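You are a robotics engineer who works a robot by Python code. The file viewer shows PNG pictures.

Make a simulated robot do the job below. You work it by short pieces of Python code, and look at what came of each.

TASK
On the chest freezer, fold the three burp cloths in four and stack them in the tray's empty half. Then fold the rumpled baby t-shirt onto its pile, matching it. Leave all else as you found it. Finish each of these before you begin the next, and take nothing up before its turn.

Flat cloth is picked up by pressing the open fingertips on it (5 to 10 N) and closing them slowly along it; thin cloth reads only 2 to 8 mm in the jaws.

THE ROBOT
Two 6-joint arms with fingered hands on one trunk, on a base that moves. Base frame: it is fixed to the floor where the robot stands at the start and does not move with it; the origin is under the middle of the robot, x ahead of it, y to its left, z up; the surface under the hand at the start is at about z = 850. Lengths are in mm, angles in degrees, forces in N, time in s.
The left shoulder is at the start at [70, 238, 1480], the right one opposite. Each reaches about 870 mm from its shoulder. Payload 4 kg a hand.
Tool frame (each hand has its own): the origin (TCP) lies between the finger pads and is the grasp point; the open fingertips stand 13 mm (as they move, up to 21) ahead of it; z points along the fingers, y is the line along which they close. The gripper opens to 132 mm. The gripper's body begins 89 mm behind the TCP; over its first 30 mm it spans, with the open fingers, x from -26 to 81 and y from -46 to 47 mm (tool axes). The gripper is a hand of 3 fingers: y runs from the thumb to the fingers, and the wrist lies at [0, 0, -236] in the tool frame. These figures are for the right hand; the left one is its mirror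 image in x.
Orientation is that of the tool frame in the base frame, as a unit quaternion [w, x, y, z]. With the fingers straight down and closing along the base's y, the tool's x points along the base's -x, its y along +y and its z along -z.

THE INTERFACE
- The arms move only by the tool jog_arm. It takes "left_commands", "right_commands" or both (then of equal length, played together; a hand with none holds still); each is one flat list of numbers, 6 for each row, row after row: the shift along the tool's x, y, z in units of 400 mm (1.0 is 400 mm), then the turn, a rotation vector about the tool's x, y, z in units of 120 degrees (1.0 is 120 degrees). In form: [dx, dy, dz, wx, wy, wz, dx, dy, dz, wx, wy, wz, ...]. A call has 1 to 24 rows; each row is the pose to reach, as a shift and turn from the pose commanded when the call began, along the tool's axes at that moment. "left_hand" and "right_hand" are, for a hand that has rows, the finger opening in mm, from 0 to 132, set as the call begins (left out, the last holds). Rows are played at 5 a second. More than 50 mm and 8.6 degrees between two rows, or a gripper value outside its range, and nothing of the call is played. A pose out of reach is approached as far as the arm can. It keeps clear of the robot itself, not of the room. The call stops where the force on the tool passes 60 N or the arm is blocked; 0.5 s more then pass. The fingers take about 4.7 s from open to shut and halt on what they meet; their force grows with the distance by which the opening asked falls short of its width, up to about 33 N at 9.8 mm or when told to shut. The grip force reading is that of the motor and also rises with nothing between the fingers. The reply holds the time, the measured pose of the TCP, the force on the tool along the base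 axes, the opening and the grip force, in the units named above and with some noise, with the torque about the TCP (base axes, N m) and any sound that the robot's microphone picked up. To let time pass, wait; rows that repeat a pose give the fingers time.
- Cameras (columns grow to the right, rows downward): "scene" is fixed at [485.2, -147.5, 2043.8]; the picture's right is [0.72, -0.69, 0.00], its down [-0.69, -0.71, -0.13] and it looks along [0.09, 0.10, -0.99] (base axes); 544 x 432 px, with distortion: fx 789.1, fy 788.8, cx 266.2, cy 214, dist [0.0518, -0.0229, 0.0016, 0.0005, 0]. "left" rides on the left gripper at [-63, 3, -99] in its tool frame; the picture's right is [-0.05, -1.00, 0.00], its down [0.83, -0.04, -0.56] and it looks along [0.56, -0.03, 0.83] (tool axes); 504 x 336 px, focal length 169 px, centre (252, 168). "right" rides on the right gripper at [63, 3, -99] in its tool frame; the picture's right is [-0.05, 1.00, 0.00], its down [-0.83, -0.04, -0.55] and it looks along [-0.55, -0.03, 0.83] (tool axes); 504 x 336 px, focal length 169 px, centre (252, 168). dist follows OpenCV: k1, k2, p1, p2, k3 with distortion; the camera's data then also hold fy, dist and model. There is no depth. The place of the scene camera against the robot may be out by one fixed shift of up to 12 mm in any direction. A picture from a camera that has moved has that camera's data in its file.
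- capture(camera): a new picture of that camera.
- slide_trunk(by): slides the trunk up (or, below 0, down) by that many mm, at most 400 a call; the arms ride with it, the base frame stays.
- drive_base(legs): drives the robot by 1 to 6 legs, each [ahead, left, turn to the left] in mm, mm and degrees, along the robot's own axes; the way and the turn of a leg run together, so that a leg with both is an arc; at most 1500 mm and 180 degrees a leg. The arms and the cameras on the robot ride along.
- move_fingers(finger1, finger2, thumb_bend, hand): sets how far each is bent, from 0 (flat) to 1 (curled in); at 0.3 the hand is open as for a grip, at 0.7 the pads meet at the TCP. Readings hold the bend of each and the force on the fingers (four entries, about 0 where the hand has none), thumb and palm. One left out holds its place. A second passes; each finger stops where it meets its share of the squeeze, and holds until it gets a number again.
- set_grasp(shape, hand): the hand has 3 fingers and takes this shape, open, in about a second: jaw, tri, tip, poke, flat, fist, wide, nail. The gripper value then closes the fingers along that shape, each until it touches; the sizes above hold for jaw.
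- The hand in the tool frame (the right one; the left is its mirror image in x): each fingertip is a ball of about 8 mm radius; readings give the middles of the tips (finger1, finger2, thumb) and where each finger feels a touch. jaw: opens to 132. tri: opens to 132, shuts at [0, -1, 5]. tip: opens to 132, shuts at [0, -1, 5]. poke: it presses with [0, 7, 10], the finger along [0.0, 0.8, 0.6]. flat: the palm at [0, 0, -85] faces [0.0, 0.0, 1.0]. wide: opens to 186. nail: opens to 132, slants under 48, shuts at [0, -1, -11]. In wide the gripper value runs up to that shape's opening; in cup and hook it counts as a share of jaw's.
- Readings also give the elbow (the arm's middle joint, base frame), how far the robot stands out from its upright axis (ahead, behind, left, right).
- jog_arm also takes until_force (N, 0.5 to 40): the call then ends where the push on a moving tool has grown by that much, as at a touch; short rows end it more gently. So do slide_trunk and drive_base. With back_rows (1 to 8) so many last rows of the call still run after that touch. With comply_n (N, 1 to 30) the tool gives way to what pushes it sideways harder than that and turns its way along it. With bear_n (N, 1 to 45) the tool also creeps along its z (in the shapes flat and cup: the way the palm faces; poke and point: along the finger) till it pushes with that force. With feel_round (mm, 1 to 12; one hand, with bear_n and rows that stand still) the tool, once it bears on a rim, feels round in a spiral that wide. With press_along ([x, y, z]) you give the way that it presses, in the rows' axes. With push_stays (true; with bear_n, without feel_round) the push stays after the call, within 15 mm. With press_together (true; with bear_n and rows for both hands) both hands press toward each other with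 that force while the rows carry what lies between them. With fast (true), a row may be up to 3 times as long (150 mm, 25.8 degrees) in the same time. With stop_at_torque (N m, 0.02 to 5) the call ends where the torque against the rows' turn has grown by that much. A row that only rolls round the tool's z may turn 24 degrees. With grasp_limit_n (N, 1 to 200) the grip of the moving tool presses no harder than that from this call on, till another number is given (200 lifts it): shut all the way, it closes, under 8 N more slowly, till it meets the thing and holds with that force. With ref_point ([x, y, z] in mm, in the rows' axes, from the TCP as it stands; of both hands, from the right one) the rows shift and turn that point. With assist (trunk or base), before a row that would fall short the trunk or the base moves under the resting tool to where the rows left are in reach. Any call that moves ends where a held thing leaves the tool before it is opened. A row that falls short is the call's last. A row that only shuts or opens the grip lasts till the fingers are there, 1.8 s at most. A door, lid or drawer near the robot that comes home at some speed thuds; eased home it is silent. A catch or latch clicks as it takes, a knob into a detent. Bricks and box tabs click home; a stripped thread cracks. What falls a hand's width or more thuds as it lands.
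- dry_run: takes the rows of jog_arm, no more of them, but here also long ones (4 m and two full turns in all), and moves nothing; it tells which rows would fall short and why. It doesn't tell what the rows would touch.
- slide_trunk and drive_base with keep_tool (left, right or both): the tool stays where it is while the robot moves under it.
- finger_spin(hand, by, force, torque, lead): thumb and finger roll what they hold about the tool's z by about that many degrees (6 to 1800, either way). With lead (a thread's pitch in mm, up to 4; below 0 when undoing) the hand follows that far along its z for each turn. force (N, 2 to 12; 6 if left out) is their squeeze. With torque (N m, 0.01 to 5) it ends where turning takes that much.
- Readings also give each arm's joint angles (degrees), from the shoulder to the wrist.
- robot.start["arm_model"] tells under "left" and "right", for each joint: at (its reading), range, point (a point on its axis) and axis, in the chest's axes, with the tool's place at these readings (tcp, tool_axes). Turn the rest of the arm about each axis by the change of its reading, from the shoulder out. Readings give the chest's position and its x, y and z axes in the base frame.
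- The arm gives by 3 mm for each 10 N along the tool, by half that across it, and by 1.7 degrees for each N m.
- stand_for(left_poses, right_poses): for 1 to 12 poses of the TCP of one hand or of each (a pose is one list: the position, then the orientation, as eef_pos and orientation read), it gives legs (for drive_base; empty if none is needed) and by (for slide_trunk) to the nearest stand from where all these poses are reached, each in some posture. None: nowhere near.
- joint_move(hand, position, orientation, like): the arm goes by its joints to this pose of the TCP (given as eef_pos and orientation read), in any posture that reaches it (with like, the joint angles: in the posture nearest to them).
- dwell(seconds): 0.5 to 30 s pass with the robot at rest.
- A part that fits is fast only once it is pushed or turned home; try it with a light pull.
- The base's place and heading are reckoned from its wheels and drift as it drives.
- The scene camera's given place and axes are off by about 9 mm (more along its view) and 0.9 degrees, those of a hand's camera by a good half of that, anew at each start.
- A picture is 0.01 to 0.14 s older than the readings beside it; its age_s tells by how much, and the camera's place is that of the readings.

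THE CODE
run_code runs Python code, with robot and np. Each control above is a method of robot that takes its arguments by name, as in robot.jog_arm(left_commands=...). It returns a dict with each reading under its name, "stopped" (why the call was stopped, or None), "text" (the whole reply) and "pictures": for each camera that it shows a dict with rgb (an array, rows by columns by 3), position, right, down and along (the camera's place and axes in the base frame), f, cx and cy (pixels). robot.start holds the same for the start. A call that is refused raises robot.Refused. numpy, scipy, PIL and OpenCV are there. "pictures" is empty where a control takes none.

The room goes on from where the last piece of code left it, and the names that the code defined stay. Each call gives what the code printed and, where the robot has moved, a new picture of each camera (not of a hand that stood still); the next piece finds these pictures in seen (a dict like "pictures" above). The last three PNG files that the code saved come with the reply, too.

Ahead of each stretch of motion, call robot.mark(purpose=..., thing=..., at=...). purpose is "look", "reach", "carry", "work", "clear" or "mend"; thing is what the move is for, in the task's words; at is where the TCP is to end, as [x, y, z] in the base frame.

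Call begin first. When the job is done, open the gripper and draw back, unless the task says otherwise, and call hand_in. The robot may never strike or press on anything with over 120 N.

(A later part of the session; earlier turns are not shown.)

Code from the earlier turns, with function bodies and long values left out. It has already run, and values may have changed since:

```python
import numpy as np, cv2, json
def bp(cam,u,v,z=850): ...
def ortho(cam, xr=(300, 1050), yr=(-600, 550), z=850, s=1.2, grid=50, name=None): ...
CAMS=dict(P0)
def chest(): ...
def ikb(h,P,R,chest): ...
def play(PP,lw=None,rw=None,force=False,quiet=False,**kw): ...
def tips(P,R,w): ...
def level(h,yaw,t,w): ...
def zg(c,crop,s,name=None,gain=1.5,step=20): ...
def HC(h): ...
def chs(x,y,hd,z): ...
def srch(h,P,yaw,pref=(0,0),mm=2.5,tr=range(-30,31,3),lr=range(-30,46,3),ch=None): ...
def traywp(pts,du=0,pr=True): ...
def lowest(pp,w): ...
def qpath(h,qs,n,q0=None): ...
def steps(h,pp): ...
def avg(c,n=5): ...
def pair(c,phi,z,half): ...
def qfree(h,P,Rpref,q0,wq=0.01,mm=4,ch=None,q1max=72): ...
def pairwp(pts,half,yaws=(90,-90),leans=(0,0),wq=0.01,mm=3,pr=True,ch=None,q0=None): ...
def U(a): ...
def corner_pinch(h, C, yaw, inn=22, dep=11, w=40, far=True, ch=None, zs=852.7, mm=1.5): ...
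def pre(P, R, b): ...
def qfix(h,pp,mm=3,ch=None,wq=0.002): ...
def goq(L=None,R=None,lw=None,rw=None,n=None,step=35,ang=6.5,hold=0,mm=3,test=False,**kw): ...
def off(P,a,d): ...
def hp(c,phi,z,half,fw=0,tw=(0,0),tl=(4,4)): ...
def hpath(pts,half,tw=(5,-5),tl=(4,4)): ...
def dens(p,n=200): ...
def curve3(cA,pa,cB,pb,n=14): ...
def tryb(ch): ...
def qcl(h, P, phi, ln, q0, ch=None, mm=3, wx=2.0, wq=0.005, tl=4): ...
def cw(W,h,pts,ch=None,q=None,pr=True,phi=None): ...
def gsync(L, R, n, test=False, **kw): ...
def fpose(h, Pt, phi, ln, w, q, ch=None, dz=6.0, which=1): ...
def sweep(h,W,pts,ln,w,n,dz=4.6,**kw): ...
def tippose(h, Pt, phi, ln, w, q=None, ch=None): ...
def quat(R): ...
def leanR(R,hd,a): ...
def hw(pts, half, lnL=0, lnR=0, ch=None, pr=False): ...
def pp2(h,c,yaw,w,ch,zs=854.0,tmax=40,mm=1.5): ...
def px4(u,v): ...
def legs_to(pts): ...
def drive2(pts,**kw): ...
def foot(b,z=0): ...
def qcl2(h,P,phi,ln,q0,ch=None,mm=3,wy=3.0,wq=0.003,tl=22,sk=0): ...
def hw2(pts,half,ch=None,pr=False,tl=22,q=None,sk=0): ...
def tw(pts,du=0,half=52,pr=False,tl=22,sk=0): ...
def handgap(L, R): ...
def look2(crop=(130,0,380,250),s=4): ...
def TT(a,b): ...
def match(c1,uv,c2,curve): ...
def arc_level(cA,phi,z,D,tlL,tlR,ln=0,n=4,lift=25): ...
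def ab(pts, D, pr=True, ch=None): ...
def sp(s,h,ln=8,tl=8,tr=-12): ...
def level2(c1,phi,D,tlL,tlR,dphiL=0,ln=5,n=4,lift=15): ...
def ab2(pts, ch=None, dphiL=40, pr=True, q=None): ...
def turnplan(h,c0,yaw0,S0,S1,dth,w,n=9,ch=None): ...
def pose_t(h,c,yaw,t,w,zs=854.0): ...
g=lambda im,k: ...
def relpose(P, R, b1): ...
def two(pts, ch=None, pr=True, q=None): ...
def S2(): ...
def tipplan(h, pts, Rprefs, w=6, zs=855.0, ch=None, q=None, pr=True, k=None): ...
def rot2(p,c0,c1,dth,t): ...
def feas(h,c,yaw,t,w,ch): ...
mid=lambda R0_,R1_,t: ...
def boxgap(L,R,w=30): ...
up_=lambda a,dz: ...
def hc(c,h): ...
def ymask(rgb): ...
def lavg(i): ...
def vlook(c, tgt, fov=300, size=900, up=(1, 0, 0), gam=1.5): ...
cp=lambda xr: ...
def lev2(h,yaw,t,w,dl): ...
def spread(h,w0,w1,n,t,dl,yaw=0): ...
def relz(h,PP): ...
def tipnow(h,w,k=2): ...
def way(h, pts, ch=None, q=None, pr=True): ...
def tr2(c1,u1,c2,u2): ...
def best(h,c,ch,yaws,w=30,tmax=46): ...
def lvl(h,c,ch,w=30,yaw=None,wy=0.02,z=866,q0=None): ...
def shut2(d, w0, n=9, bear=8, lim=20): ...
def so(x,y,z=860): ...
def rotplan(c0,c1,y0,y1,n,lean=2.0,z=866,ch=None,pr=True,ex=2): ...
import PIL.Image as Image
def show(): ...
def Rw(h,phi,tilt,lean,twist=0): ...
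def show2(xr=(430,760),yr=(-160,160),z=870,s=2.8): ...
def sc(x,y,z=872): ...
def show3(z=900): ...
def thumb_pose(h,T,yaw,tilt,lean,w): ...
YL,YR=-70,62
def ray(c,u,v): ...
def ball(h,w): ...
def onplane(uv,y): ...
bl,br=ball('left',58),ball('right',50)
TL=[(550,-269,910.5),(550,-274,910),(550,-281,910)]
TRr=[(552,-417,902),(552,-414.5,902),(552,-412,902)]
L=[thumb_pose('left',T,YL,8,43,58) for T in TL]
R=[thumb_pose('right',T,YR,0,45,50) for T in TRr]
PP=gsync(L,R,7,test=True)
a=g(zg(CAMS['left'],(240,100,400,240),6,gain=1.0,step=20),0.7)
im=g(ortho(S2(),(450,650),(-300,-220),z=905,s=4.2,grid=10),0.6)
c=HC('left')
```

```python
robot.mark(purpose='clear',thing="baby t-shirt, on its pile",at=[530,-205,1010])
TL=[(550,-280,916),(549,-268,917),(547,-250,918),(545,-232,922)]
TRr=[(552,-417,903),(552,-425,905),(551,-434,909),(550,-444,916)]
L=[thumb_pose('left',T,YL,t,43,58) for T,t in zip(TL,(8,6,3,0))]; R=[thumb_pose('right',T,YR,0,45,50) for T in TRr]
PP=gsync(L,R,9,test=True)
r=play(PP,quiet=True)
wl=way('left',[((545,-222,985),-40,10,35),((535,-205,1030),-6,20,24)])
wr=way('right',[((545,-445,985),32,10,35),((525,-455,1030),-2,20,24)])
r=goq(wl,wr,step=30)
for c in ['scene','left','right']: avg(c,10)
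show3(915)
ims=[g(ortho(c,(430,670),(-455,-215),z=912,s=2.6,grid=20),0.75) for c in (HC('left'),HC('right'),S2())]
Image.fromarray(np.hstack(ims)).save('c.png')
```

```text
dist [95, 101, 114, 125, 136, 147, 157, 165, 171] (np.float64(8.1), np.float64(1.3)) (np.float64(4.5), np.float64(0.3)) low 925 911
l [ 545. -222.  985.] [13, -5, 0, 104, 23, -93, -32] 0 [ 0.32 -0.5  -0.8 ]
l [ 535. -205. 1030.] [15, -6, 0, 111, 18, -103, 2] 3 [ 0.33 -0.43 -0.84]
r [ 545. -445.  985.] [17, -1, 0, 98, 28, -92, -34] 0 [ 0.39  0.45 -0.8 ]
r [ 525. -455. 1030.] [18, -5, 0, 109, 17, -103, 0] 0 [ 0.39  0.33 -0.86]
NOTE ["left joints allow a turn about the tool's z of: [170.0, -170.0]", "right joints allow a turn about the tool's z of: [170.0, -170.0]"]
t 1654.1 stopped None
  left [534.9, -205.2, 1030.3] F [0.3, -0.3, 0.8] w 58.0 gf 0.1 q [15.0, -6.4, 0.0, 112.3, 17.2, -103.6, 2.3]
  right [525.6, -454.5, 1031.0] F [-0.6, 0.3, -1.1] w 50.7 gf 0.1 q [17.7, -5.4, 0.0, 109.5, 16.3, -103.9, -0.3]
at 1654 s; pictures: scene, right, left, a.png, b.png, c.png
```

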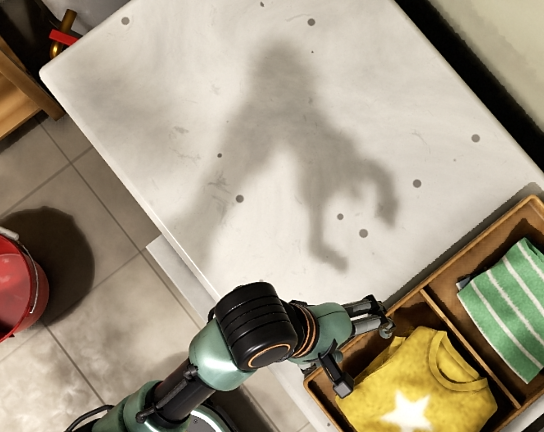

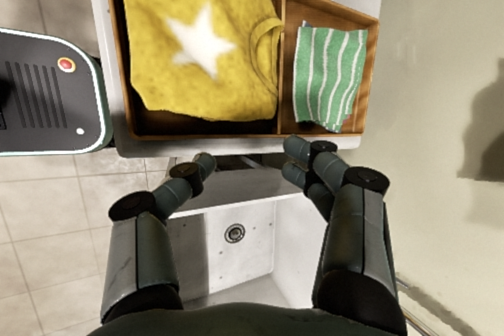

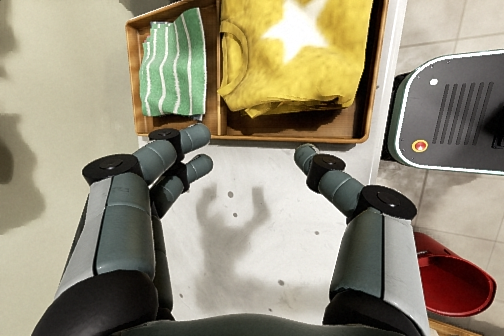

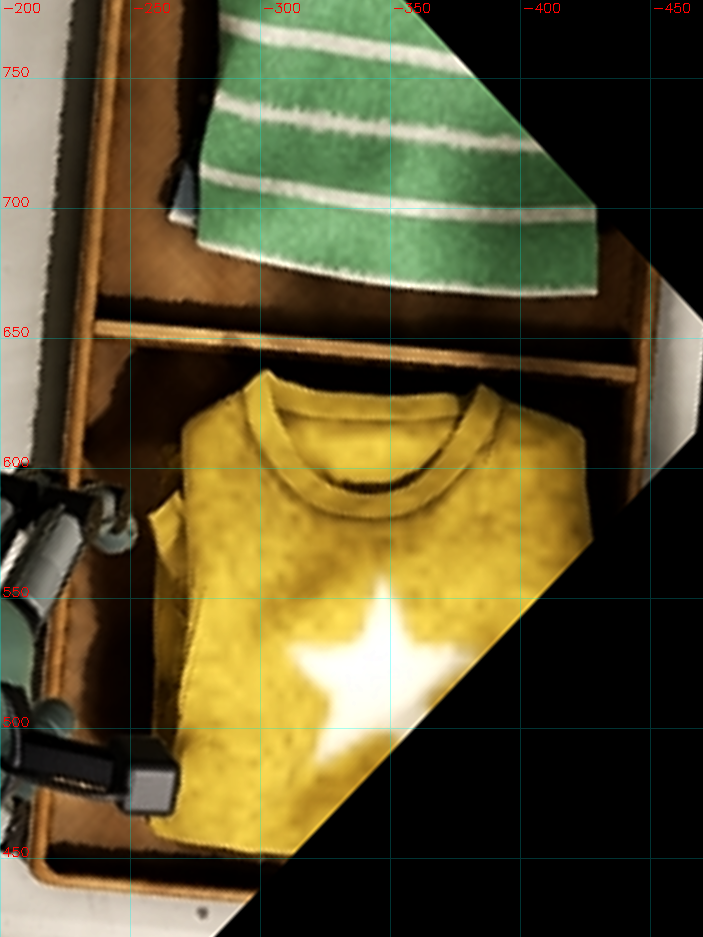

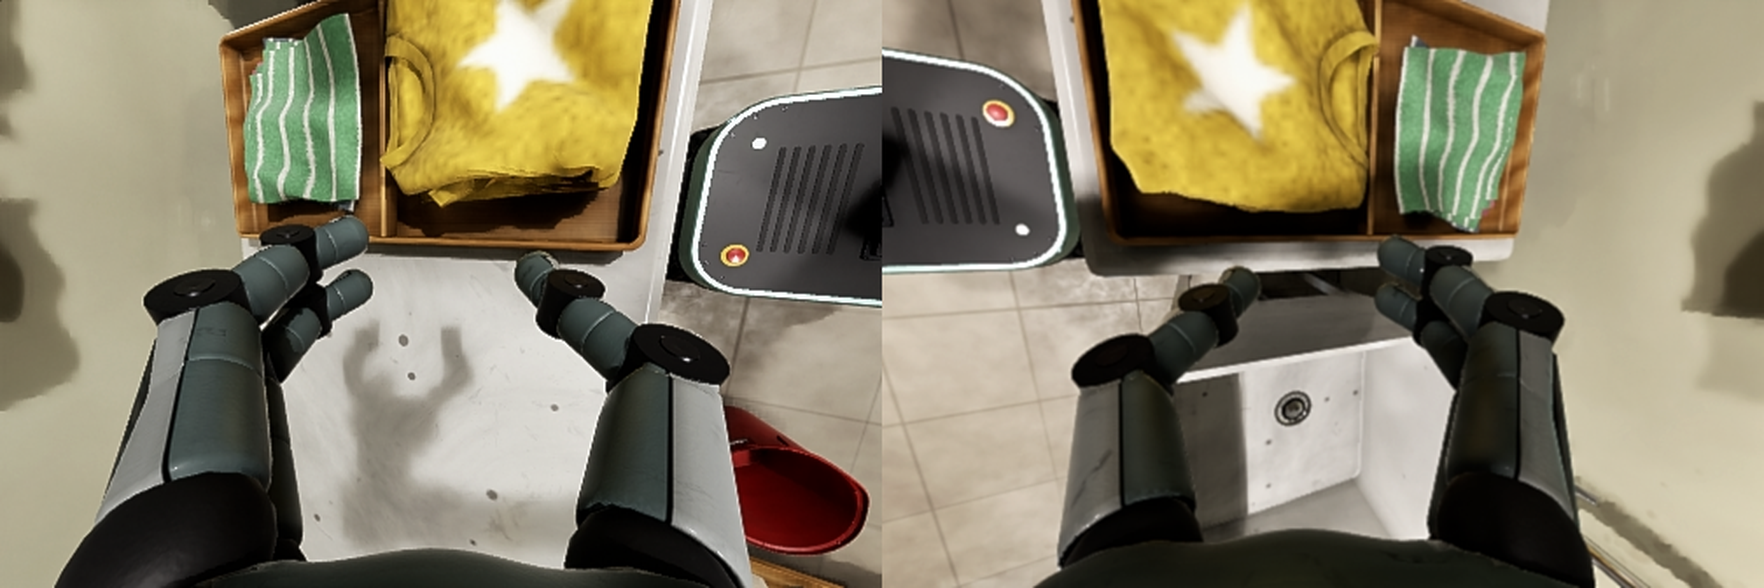

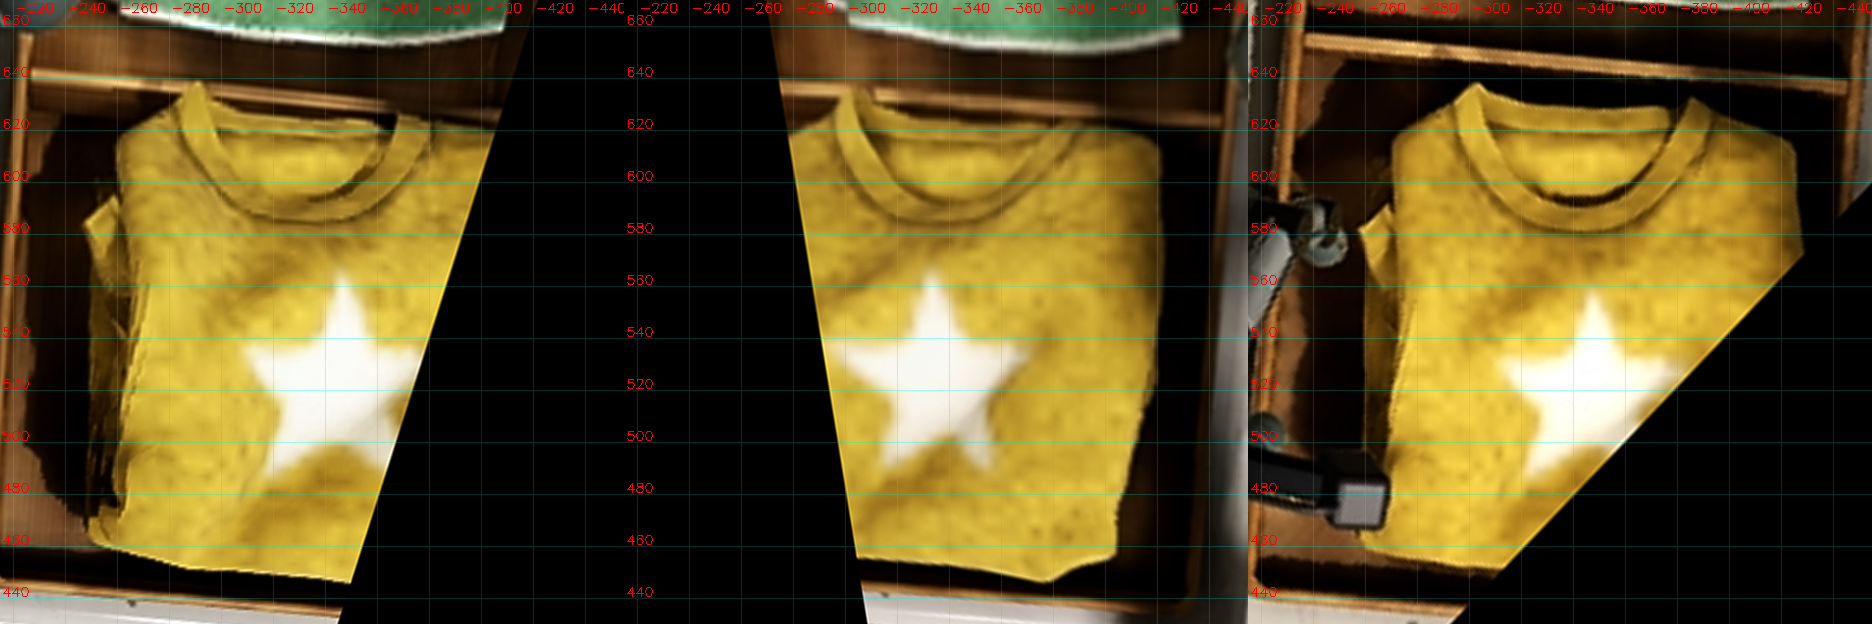

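```python
robot.mark(purpose='clear',thing="hands away from the tray",at=[440,-150,1110])
wl=way('left',[((440,-150,1110),-6,22,45)])
wr=way('right',[((425,-500,1110),-4,22,45)])
r=goq(wl,wr,lw=90,rw=90,step=30,hold=2)
for c in ['scene','left','right']: avg(c,8)
s0=robot.start['pictures']['scene']['rgb']
a=np.hstack([s0,CAMS['scene']['rgb']]).astype('uint8')
Image.fromarray(a).resize((a.shape[1]*3//2,a.shape[0]*3//2),Image.LANCZOS).save('a.png')
a=np.hstack([CAMS[c]['rgb'] for c in ['left','right']]).astype('uint8')
Image.fromarray(a).resize((a.shape[1]*7//4,a.shape[0]*7//4),Image.LANCZOS).save('b.png')
```

```text
l [ 440. -150. 1110.] [0, 28, 0, 140, 51, -90, 19] 12 [ 0.44 -0.54 -0.72]
r [ 425. -500. 1110.] [-1, 29, 0, 140, 46, -86, 19] 6 [ 0.61  0.38 -0.7 ]
NOTE ["left joints allow a turn about the tool's z of: [190.0, -150.0]", "right joints allow a turn about the tool's z of: [150.0, -190.0]"]
t 1655.8 stopped None
  left [439.7, -149.9, 1109.4] F [0.3, -0.6, 1.0] w 85.3 gf 0.1 q [-0.2, 29.4, 0.0, 140.6, 51.8, -88.9, 19.8]
  right [425.2, -500.6, 1109.9] F [-0.4, 0.5, -0.4] w 86.6 gf 0.2 q [-1.6, 31.3, 0.0, 140.6, 47.0, -84.2, 20.1]
at 1656 s; pictures: scene, right, left, a.png, b.png
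```

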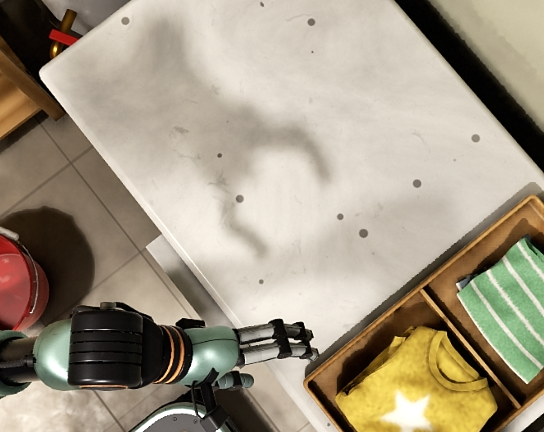

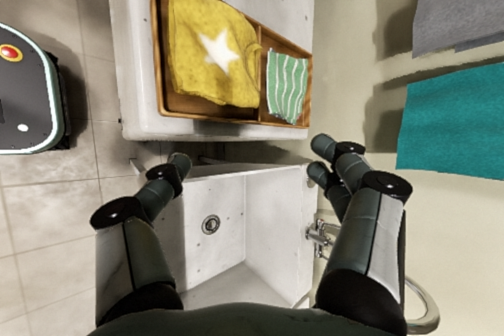

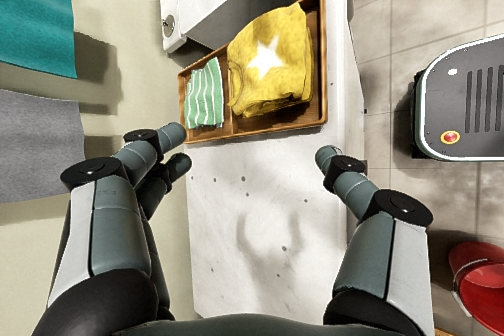

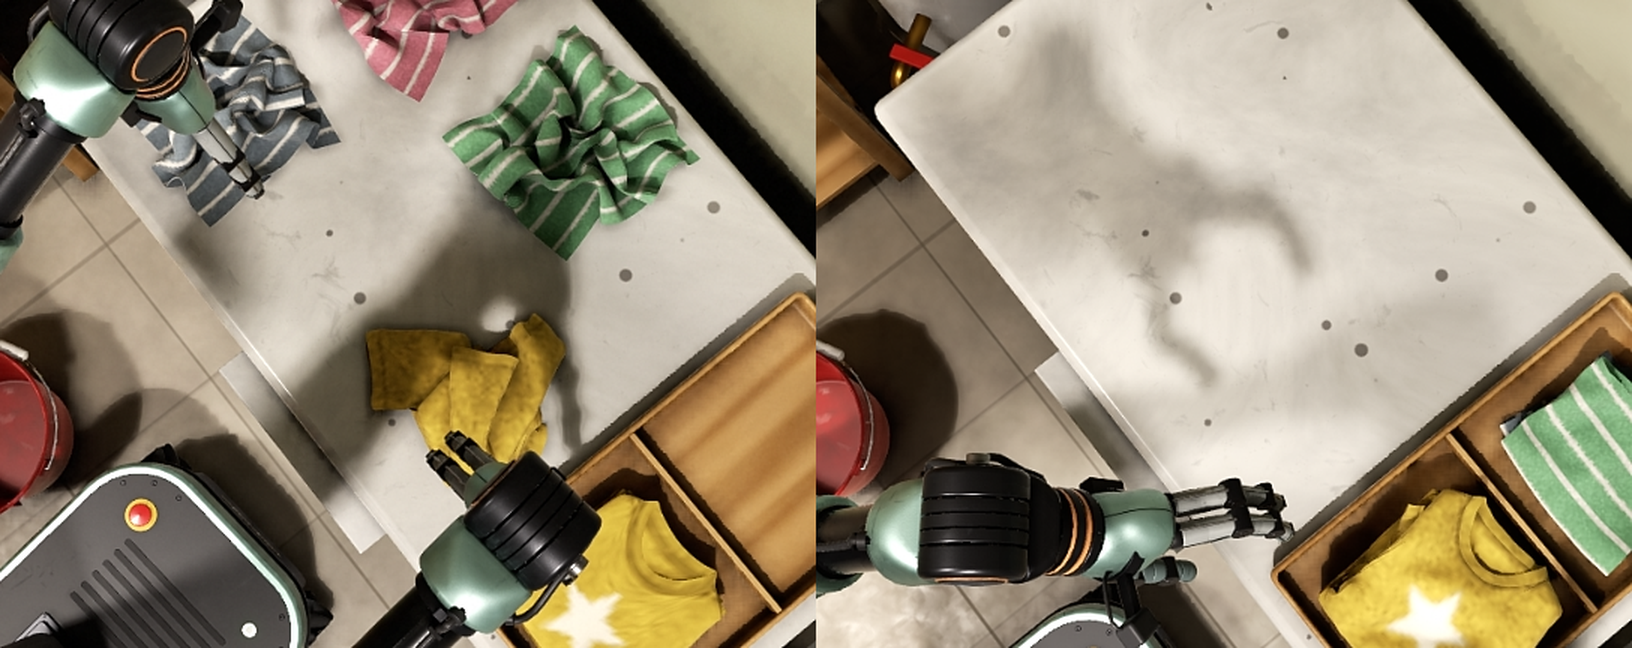

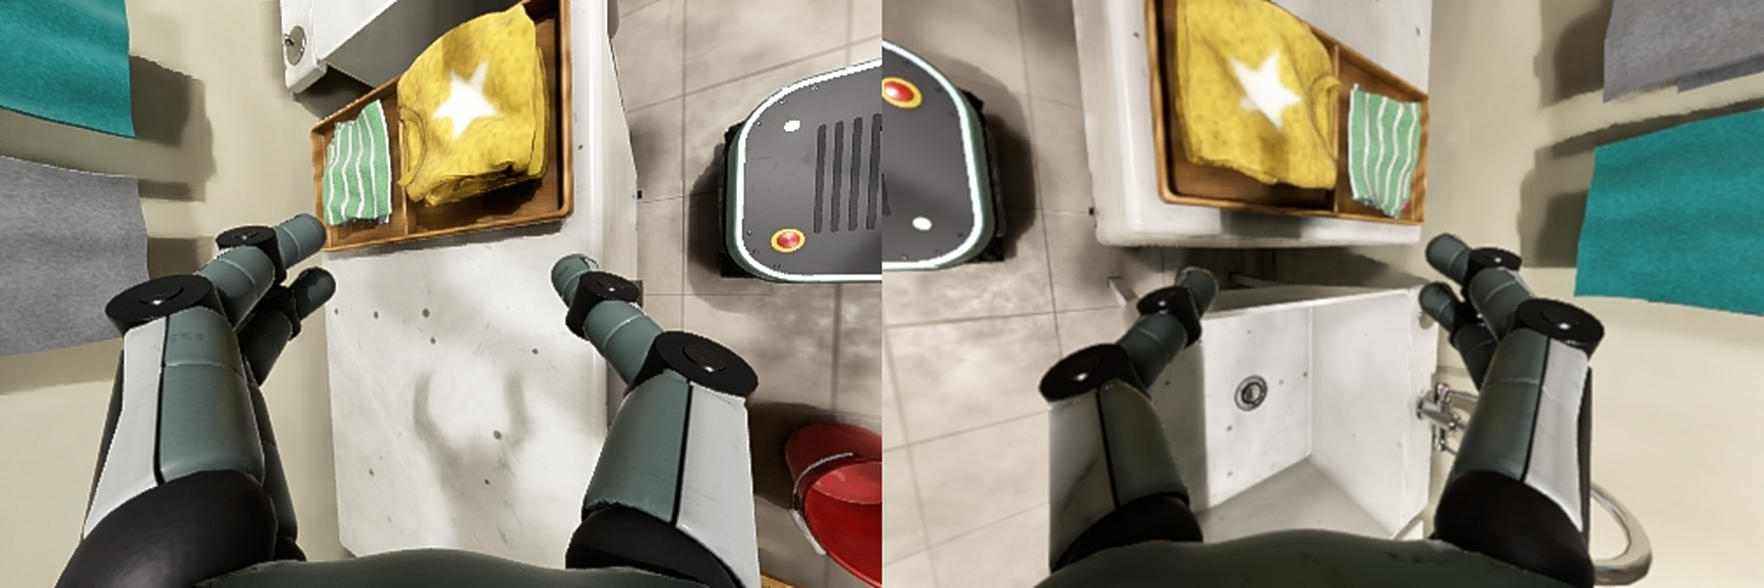

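Request:
hand_in()

```text
Handed in.
```

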